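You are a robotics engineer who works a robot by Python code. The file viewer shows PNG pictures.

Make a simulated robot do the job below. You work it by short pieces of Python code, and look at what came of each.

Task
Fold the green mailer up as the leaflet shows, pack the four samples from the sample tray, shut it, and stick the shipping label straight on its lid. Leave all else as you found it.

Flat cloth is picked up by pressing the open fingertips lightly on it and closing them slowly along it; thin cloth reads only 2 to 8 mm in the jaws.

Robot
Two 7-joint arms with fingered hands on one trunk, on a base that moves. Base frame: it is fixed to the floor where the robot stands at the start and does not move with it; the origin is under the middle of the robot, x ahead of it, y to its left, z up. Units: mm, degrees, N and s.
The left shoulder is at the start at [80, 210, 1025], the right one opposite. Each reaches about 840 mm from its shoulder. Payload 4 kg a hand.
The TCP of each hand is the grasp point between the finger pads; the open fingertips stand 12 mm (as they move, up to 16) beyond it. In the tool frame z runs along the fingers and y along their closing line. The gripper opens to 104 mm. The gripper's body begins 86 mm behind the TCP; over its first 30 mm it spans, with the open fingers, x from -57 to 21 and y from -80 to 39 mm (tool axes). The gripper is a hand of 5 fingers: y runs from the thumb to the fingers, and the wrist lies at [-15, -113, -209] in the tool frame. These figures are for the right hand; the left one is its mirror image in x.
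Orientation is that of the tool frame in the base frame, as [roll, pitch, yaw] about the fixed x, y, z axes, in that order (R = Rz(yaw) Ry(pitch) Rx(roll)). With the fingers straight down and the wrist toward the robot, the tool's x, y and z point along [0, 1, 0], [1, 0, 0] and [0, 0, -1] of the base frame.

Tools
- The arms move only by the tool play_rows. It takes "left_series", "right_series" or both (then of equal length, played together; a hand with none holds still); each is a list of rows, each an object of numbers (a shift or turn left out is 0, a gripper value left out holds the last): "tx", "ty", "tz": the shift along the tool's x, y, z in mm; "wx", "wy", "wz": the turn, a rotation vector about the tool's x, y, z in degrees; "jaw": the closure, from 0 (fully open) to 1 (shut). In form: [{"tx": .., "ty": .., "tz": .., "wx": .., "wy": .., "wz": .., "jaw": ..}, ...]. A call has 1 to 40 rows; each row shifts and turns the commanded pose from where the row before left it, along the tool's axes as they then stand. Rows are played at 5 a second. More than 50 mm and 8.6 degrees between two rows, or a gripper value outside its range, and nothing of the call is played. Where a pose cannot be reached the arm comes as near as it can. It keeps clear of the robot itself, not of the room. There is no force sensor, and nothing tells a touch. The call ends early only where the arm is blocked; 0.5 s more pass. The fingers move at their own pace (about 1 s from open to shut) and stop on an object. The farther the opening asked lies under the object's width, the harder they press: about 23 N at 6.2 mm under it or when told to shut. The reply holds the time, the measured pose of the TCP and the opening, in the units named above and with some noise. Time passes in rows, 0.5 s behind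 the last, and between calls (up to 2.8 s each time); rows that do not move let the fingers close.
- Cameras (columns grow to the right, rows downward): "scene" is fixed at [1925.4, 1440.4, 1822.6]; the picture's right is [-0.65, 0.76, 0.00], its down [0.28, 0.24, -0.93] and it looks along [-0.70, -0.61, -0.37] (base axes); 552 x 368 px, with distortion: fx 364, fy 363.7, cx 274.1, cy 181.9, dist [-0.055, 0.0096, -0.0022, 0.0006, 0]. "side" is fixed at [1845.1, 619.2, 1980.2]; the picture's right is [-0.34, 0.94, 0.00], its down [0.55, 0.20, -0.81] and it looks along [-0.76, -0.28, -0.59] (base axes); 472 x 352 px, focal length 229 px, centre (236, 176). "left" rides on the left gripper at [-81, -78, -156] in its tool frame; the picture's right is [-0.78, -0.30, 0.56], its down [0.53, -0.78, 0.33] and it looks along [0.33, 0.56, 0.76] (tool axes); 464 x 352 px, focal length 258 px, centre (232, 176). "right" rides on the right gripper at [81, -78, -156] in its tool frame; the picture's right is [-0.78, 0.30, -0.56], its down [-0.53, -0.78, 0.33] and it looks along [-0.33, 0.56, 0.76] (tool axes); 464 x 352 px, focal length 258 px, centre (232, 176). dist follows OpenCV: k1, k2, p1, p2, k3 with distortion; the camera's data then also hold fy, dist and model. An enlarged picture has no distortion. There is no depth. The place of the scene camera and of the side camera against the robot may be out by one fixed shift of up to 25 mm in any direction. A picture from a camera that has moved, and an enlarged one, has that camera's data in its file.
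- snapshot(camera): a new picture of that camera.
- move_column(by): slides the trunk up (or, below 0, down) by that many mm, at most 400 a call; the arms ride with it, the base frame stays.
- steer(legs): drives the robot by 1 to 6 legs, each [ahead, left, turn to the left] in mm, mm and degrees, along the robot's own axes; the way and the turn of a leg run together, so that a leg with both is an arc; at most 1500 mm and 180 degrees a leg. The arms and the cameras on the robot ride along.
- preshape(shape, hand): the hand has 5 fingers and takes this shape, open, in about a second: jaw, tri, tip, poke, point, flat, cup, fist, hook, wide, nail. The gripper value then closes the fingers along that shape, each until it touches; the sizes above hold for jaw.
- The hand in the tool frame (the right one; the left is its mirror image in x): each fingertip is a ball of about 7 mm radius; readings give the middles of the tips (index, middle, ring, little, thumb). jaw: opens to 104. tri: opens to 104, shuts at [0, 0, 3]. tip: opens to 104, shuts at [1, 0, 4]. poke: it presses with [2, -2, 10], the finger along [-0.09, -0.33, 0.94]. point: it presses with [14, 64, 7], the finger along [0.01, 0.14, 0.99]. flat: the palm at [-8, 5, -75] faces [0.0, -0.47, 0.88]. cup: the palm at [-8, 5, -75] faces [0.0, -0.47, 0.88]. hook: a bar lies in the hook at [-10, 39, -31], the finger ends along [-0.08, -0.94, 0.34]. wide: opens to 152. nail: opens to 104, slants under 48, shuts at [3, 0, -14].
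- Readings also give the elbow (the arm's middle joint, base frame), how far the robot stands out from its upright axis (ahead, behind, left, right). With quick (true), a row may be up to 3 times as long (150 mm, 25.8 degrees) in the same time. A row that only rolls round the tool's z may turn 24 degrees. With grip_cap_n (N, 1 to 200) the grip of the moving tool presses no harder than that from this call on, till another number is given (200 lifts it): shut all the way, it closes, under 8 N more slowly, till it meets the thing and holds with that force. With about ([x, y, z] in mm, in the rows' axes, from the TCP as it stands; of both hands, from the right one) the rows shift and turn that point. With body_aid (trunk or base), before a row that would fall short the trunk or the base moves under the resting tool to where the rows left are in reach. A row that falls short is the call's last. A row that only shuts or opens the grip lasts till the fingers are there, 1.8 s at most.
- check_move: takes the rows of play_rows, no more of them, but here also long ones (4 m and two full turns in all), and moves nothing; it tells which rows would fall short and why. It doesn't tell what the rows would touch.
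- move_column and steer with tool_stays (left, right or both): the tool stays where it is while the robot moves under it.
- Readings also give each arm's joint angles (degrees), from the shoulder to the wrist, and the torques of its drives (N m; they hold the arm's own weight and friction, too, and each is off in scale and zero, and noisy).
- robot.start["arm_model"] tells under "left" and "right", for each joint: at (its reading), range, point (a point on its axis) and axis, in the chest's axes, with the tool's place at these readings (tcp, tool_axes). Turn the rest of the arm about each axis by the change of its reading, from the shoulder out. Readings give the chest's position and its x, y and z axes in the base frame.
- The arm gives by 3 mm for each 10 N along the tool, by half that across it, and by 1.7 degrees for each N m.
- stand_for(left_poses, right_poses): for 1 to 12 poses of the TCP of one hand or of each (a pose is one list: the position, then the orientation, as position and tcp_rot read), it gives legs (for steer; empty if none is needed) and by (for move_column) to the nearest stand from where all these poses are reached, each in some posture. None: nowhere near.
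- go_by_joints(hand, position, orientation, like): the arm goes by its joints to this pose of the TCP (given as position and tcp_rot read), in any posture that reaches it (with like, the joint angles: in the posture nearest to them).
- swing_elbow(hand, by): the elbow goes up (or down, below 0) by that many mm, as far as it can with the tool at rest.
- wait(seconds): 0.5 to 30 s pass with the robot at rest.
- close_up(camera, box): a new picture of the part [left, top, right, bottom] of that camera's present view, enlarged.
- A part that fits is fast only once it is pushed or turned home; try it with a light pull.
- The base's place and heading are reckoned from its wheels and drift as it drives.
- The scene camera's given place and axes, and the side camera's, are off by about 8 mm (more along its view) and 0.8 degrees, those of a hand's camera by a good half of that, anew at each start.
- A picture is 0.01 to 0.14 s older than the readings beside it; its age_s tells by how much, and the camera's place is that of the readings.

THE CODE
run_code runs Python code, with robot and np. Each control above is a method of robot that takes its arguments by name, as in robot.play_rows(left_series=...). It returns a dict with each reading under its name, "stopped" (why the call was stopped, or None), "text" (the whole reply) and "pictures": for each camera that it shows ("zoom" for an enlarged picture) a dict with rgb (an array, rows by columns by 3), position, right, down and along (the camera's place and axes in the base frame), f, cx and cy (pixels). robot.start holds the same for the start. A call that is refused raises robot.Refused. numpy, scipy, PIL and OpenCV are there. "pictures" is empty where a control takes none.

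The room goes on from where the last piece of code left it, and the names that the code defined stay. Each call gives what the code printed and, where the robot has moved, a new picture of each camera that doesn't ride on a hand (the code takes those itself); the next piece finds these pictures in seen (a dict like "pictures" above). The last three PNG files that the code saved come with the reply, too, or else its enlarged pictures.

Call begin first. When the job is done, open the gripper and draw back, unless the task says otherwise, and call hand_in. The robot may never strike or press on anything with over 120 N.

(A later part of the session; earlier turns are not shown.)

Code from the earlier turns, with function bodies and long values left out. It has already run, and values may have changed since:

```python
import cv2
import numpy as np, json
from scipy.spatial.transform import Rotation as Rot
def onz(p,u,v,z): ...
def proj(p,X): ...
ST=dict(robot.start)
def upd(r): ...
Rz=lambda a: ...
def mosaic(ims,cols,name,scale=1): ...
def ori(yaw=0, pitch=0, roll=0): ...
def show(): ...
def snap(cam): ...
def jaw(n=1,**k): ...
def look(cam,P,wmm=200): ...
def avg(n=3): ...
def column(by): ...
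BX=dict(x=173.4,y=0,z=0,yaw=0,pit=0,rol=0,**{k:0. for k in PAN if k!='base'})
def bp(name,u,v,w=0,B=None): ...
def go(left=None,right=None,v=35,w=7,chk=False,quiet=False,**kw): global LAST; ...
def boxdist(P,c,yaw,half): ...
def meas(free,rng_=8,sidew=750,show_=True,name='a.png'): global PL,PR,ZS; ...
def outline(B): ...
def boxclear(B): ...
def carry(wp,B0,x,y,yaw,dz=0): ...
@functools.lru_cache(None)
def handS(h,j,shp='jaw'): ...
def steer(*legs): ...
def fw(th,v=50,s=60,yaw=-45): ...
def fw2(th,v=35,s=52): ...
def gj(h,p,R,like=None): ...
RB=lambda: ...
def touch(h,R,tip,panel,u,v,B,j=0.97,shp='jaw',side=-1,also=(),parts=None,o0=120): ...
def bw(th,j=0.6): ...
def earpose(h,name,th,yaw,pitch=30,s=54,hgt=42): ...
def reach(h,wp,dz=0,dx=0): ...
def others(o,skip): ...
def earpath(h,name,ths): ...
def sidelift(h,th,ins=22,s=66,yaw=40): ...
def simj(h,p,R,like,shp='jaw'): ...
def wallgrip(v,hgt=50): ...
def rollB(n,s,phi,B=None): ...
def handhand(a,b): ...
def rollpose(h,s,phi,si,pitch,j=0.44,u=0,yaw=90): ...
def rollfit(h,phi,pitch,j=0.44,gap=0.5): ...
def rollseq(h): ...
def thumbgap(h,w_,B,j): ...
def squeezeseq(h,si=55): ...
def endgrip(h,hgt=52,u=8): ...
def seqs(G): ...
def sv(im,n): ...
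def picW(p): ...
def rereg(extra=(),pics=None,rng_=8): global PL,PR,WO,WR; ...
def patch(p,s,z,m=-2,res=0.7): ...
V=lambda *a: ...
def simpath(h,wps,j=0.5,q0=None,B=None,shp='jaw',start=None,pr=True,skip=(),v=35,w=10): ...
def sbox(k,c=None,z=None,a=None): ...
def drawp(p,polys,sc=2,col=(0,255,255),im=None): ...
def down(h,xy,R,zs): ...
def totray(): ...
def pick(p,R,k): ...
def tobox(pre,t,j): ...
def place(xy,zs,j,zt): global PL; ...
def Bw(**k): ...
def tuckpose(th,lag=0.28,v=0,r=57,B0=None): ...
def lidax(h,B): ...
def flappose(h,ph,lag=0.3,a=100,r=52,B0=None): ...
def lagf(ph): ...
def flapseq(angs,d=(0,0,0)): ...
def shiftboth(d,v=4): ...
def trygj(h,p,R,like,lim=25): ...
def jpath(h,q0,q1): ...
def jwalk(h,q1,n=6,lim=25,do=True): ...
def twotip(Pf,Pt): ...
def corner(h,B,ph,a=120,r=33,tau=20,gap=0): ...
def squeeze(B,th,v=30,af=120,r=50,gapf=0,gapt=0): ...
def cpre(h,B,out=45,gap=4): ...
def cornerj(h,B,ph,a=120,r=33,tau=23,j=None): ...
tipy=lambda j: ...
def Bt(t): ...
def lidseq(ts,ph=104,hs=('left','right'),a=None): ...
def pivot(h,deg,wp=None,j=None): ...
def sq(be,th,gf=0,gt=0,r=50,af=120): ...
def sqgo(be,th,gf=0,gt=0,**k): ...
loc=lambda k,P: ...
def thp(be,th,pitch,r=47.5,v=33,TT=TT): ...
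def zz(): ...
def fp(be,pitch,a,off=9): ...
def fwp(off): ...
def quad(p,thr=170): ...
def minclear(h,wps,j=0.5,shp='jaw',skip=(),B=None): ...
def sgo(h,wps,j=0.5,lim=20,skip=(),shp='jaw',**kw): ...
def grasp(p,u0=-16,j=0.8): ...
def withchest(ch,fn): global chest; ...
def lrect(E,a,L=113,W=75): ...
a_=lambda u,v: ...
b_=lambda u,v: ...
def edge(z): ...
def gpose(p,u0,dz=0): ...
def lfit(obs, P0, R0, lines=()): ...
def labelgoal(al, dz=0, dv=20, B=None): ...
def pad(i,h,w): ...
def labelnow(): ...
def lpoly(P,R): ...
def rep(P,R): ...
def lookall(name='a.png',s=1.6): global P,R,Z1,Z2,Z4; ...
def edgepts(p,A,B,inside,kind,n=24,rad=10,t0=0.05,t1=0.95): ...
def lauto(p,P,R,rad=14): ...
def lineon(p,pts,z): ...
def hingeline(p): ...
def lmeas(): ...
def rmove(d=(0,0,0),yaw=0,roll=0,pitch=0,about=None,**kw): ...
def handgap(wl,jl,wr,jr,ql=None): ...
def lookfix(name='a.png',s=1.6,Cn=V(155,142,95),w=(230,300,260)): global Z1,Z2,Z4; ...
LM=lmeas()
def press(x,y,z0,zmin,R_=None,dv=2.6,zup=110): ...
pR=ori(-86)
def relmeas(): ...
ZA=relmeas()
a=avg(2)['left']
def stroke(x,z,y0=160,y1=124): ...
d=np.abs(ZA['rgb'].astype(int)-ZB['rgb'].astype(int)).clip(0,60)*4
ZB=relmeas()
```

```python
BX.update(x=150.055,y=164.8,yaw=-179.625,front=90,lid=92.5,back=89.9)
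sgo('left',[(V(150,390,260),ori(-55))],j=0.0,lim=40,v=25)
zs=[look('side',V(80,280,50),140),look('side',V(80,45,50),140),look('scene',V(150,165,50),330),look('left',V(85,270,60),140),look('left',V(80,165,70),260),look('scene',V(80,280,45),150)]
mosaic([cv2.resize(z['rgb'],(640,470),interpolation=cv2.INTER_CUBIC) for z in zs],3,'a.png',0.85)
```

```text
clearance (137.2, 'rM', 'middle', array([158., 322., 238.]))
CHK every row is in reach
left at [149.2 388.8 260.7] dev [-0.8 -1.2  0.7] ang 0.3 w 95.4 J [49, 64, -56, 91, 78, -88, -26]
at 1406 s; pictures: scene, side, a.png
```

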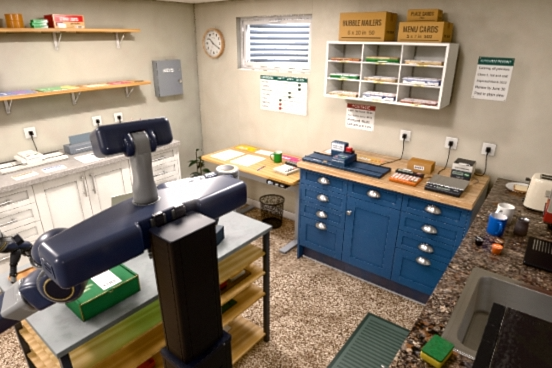

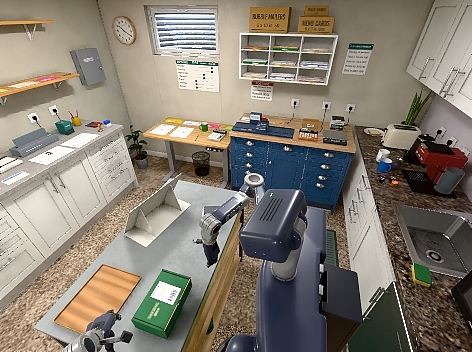

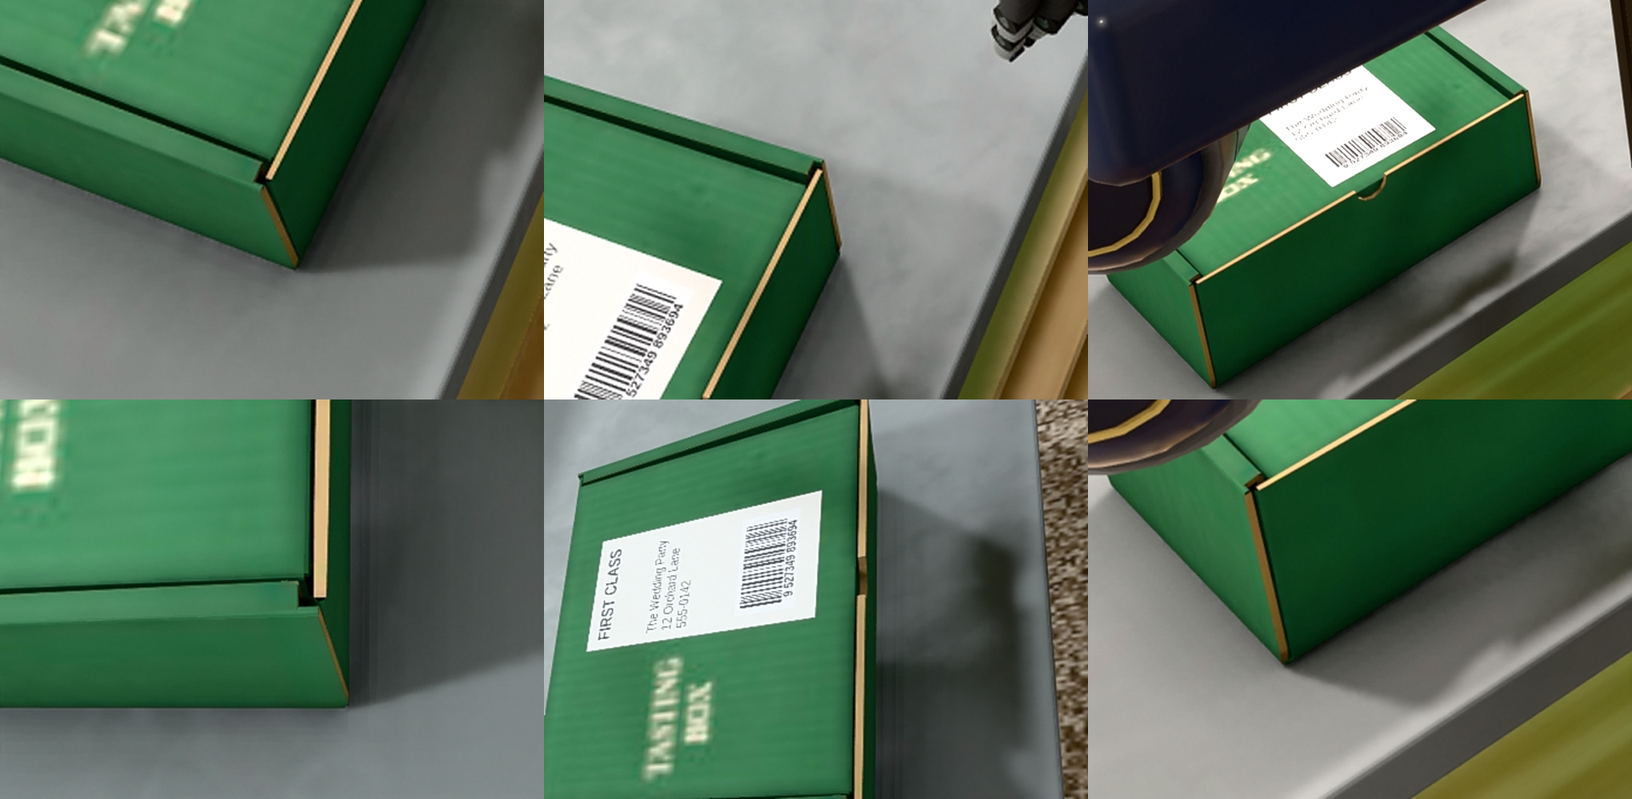

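```python
column(110)
upd(robot.wait(seconds=5))
show()
ims=[]
for c in('side','scene'):
    a=robot.start['pictures'][c]['rgb'];b=robot.snapshot(camera=c)['pictures'][c]['rgb']
    ims+=[cv2.resize(np.asarray(x).astype(np.uint8),(800,570),interpolation=cv2.INTER_CUBIC) for x in(a,b)]
mosaic(ims,2,'a.png')
sv(cv2.resize(look('side',V(280,-100,50),1100)['rgb'],None,fx=2,fy=2,interpolation=cv2.INTER_CUBIC),'b.png')
```

```text
left [149.4 388.7 371. ] y [0.57, -0.82, 0.0] z [0.0, 0.0, -1.0] w 95.4 J [49.4, 64.7, -55.7, 90.8, 78.3, -88.0, -26.2] elb [-128.8  613.7  414.6]
right [ 30.1 -27.8 339.4] y [-0.7, 0.12, -0.71] z [0.7, -0.12, -0.71] w 104.3 J [57.4, 93.0, -88.5, 123.8, 85.3, -87.9, -102.8] elb [-137.1 -286.5  569. ]
base [1466.9, 687.2, -84.9] chestW [-361.3  186.   557.3] t 1414.9
at 1418 s; pictures: scene, side, a.png, b.png
```

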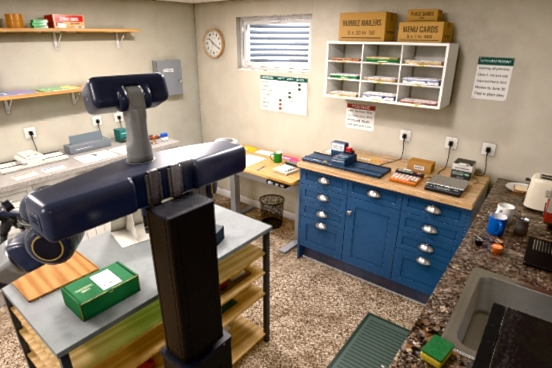

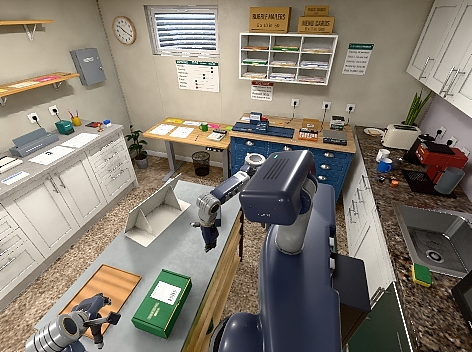

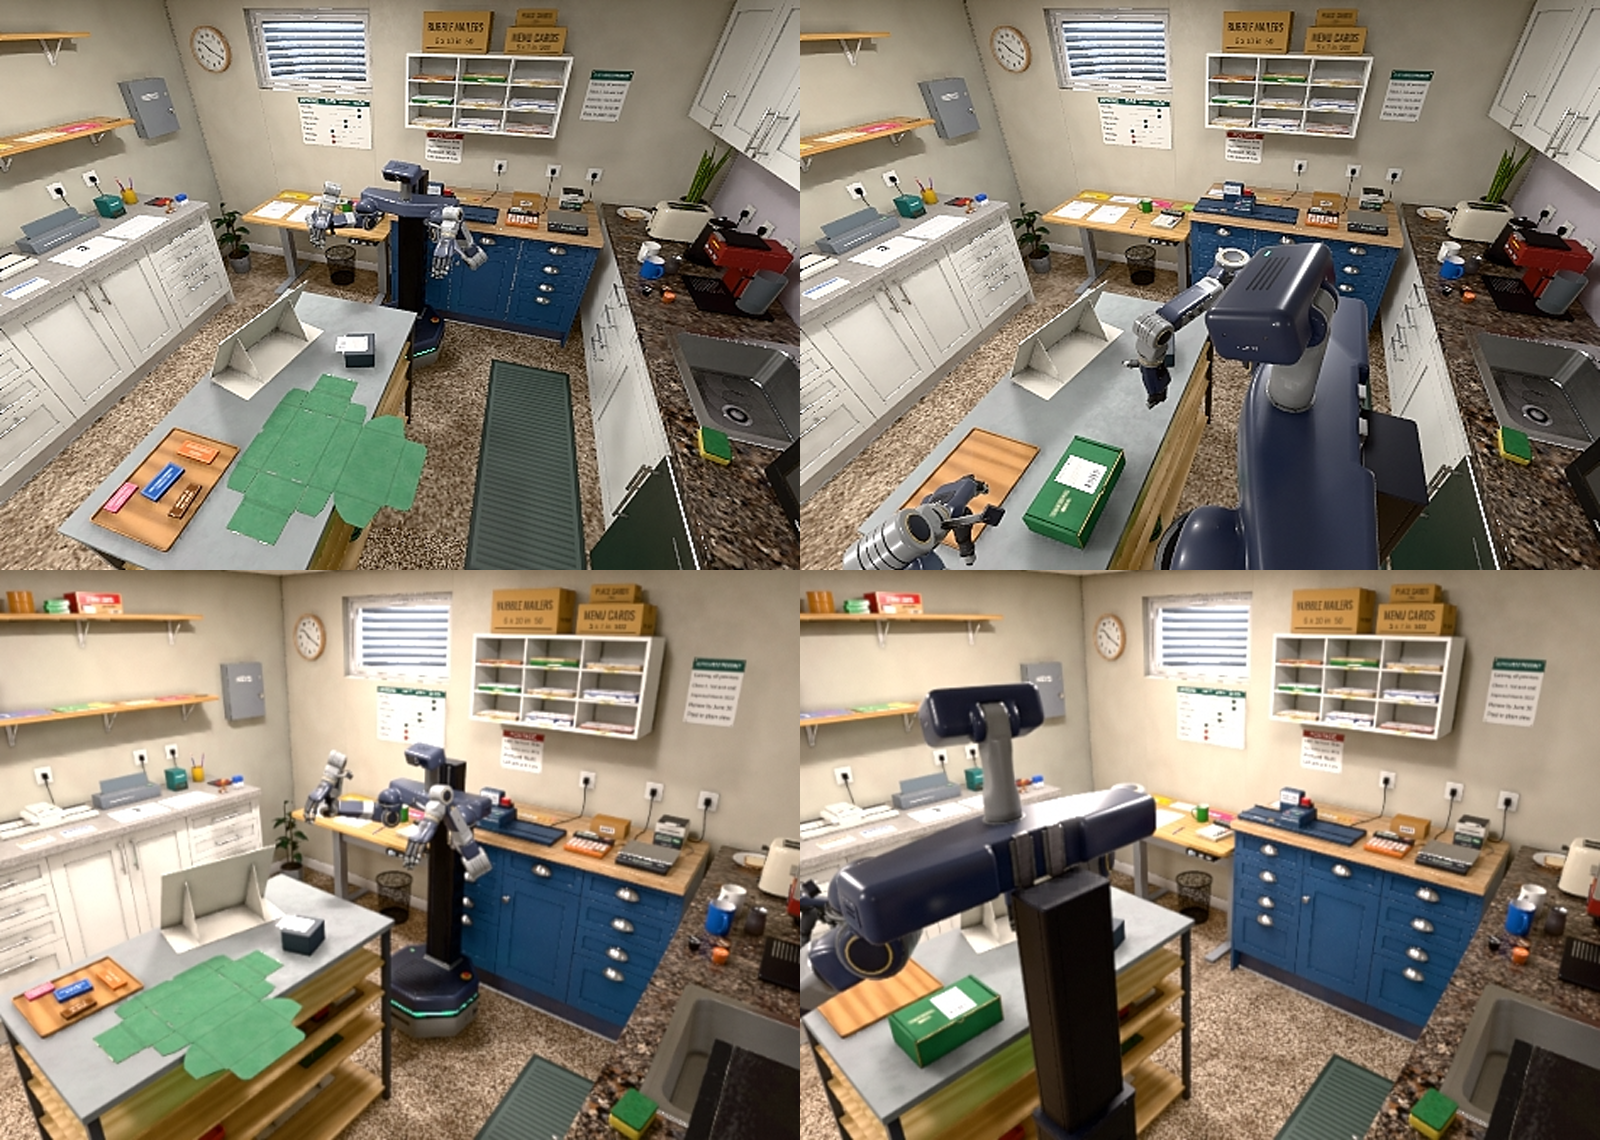

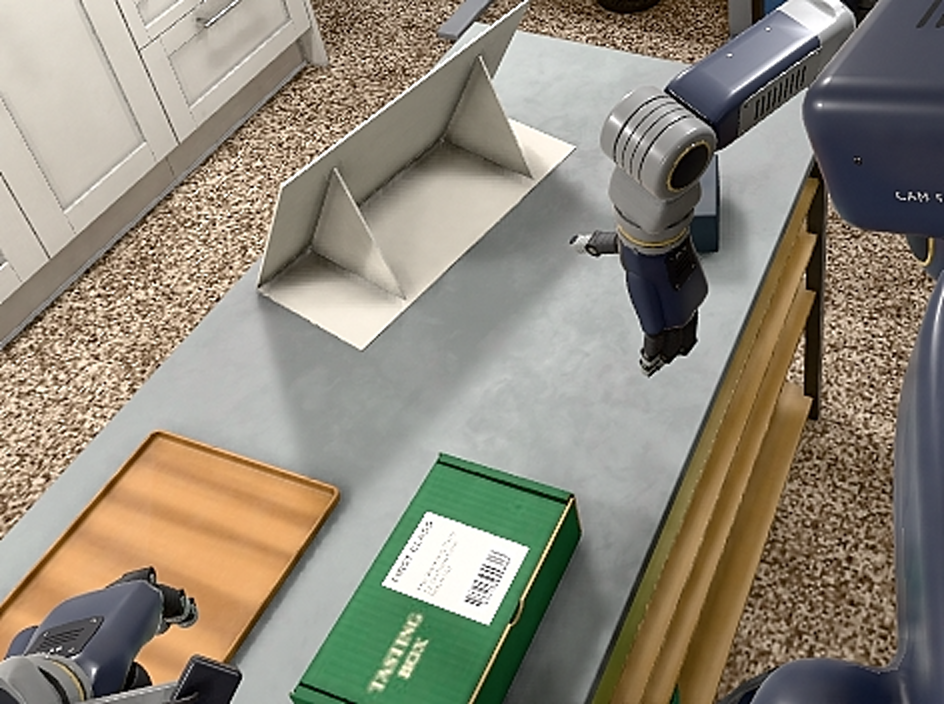

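```python
jaw(left=0.15);jaw(2,left=0,right=0)
upd(robot.wait(seconds=2));show()
sv(cv2.resize(look('side',V(150,165,60),420)['rgb'],None,fx=1.6,fy=1.6,interpolation=cv2.INTER_CUBIC),'a.png')
```

```text
left w 88.3 tips [[-5.7, 52.0, 4.8], [10.6, 49.4, 3.9], [27.9, 51.5, 0.1], [42.8, 50.0, -15.0], [0.6, -47.6, 4.1]]
left w 103.7 tips [[-6.0, 58.5, 3.0], [10.9, 59.6, 4.2], [28.1, 59.5, 0.8], [43.0, 56.8, -18.8], [0.1, -59.5, 2.2]]
right w 104.3 tips [[6.3, 58.2, 3.2], [-10.7, 59.1, 4.3], [-28.1, 58.9, 0.1], [-43.5, 57.2, -19.2], [-0.3, -59.1, 2.4]]
left [149.4 388.7 371. ] y [0.57, -0.82, 0.0] z [0.0, 0.0, -1.0] w 103.7 J [49.4, 64.7, -55.7, 90.8, 78.3, -88.0, -26.2] elb [-128.8  613.7  414.6]
right [ 30.1 -27.8 339.4] y [-0.7, 0.12, -0.71] z [0.7, -0.12, -0.71] w 104.3 J [57.4, 93.0, -88.5, 123.8, 85.3, -87.9, -102.8] elb [-137.1 -286.5  569. ]
base [1466.9, 687.2, -84.9] chestW [-361.3  186.   557.3] t 1424.5
at 1424 s; pictures: scene, side, a.png
```

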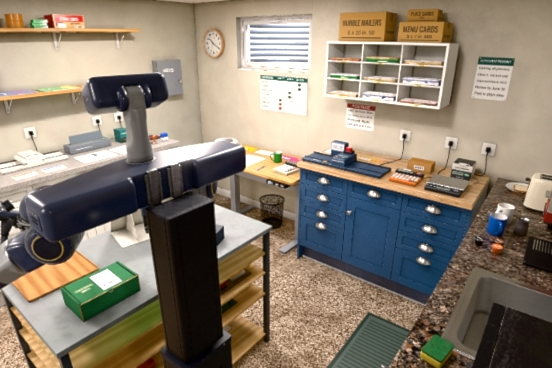

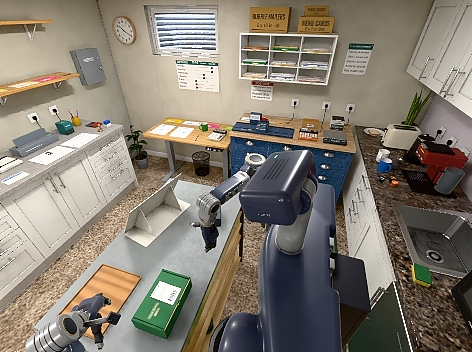

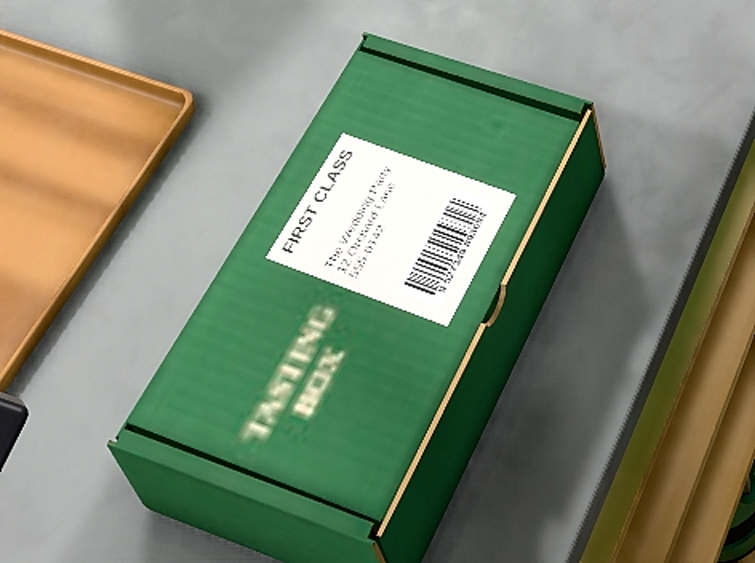

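Request:
hand_in()

```text
Handed in.
```

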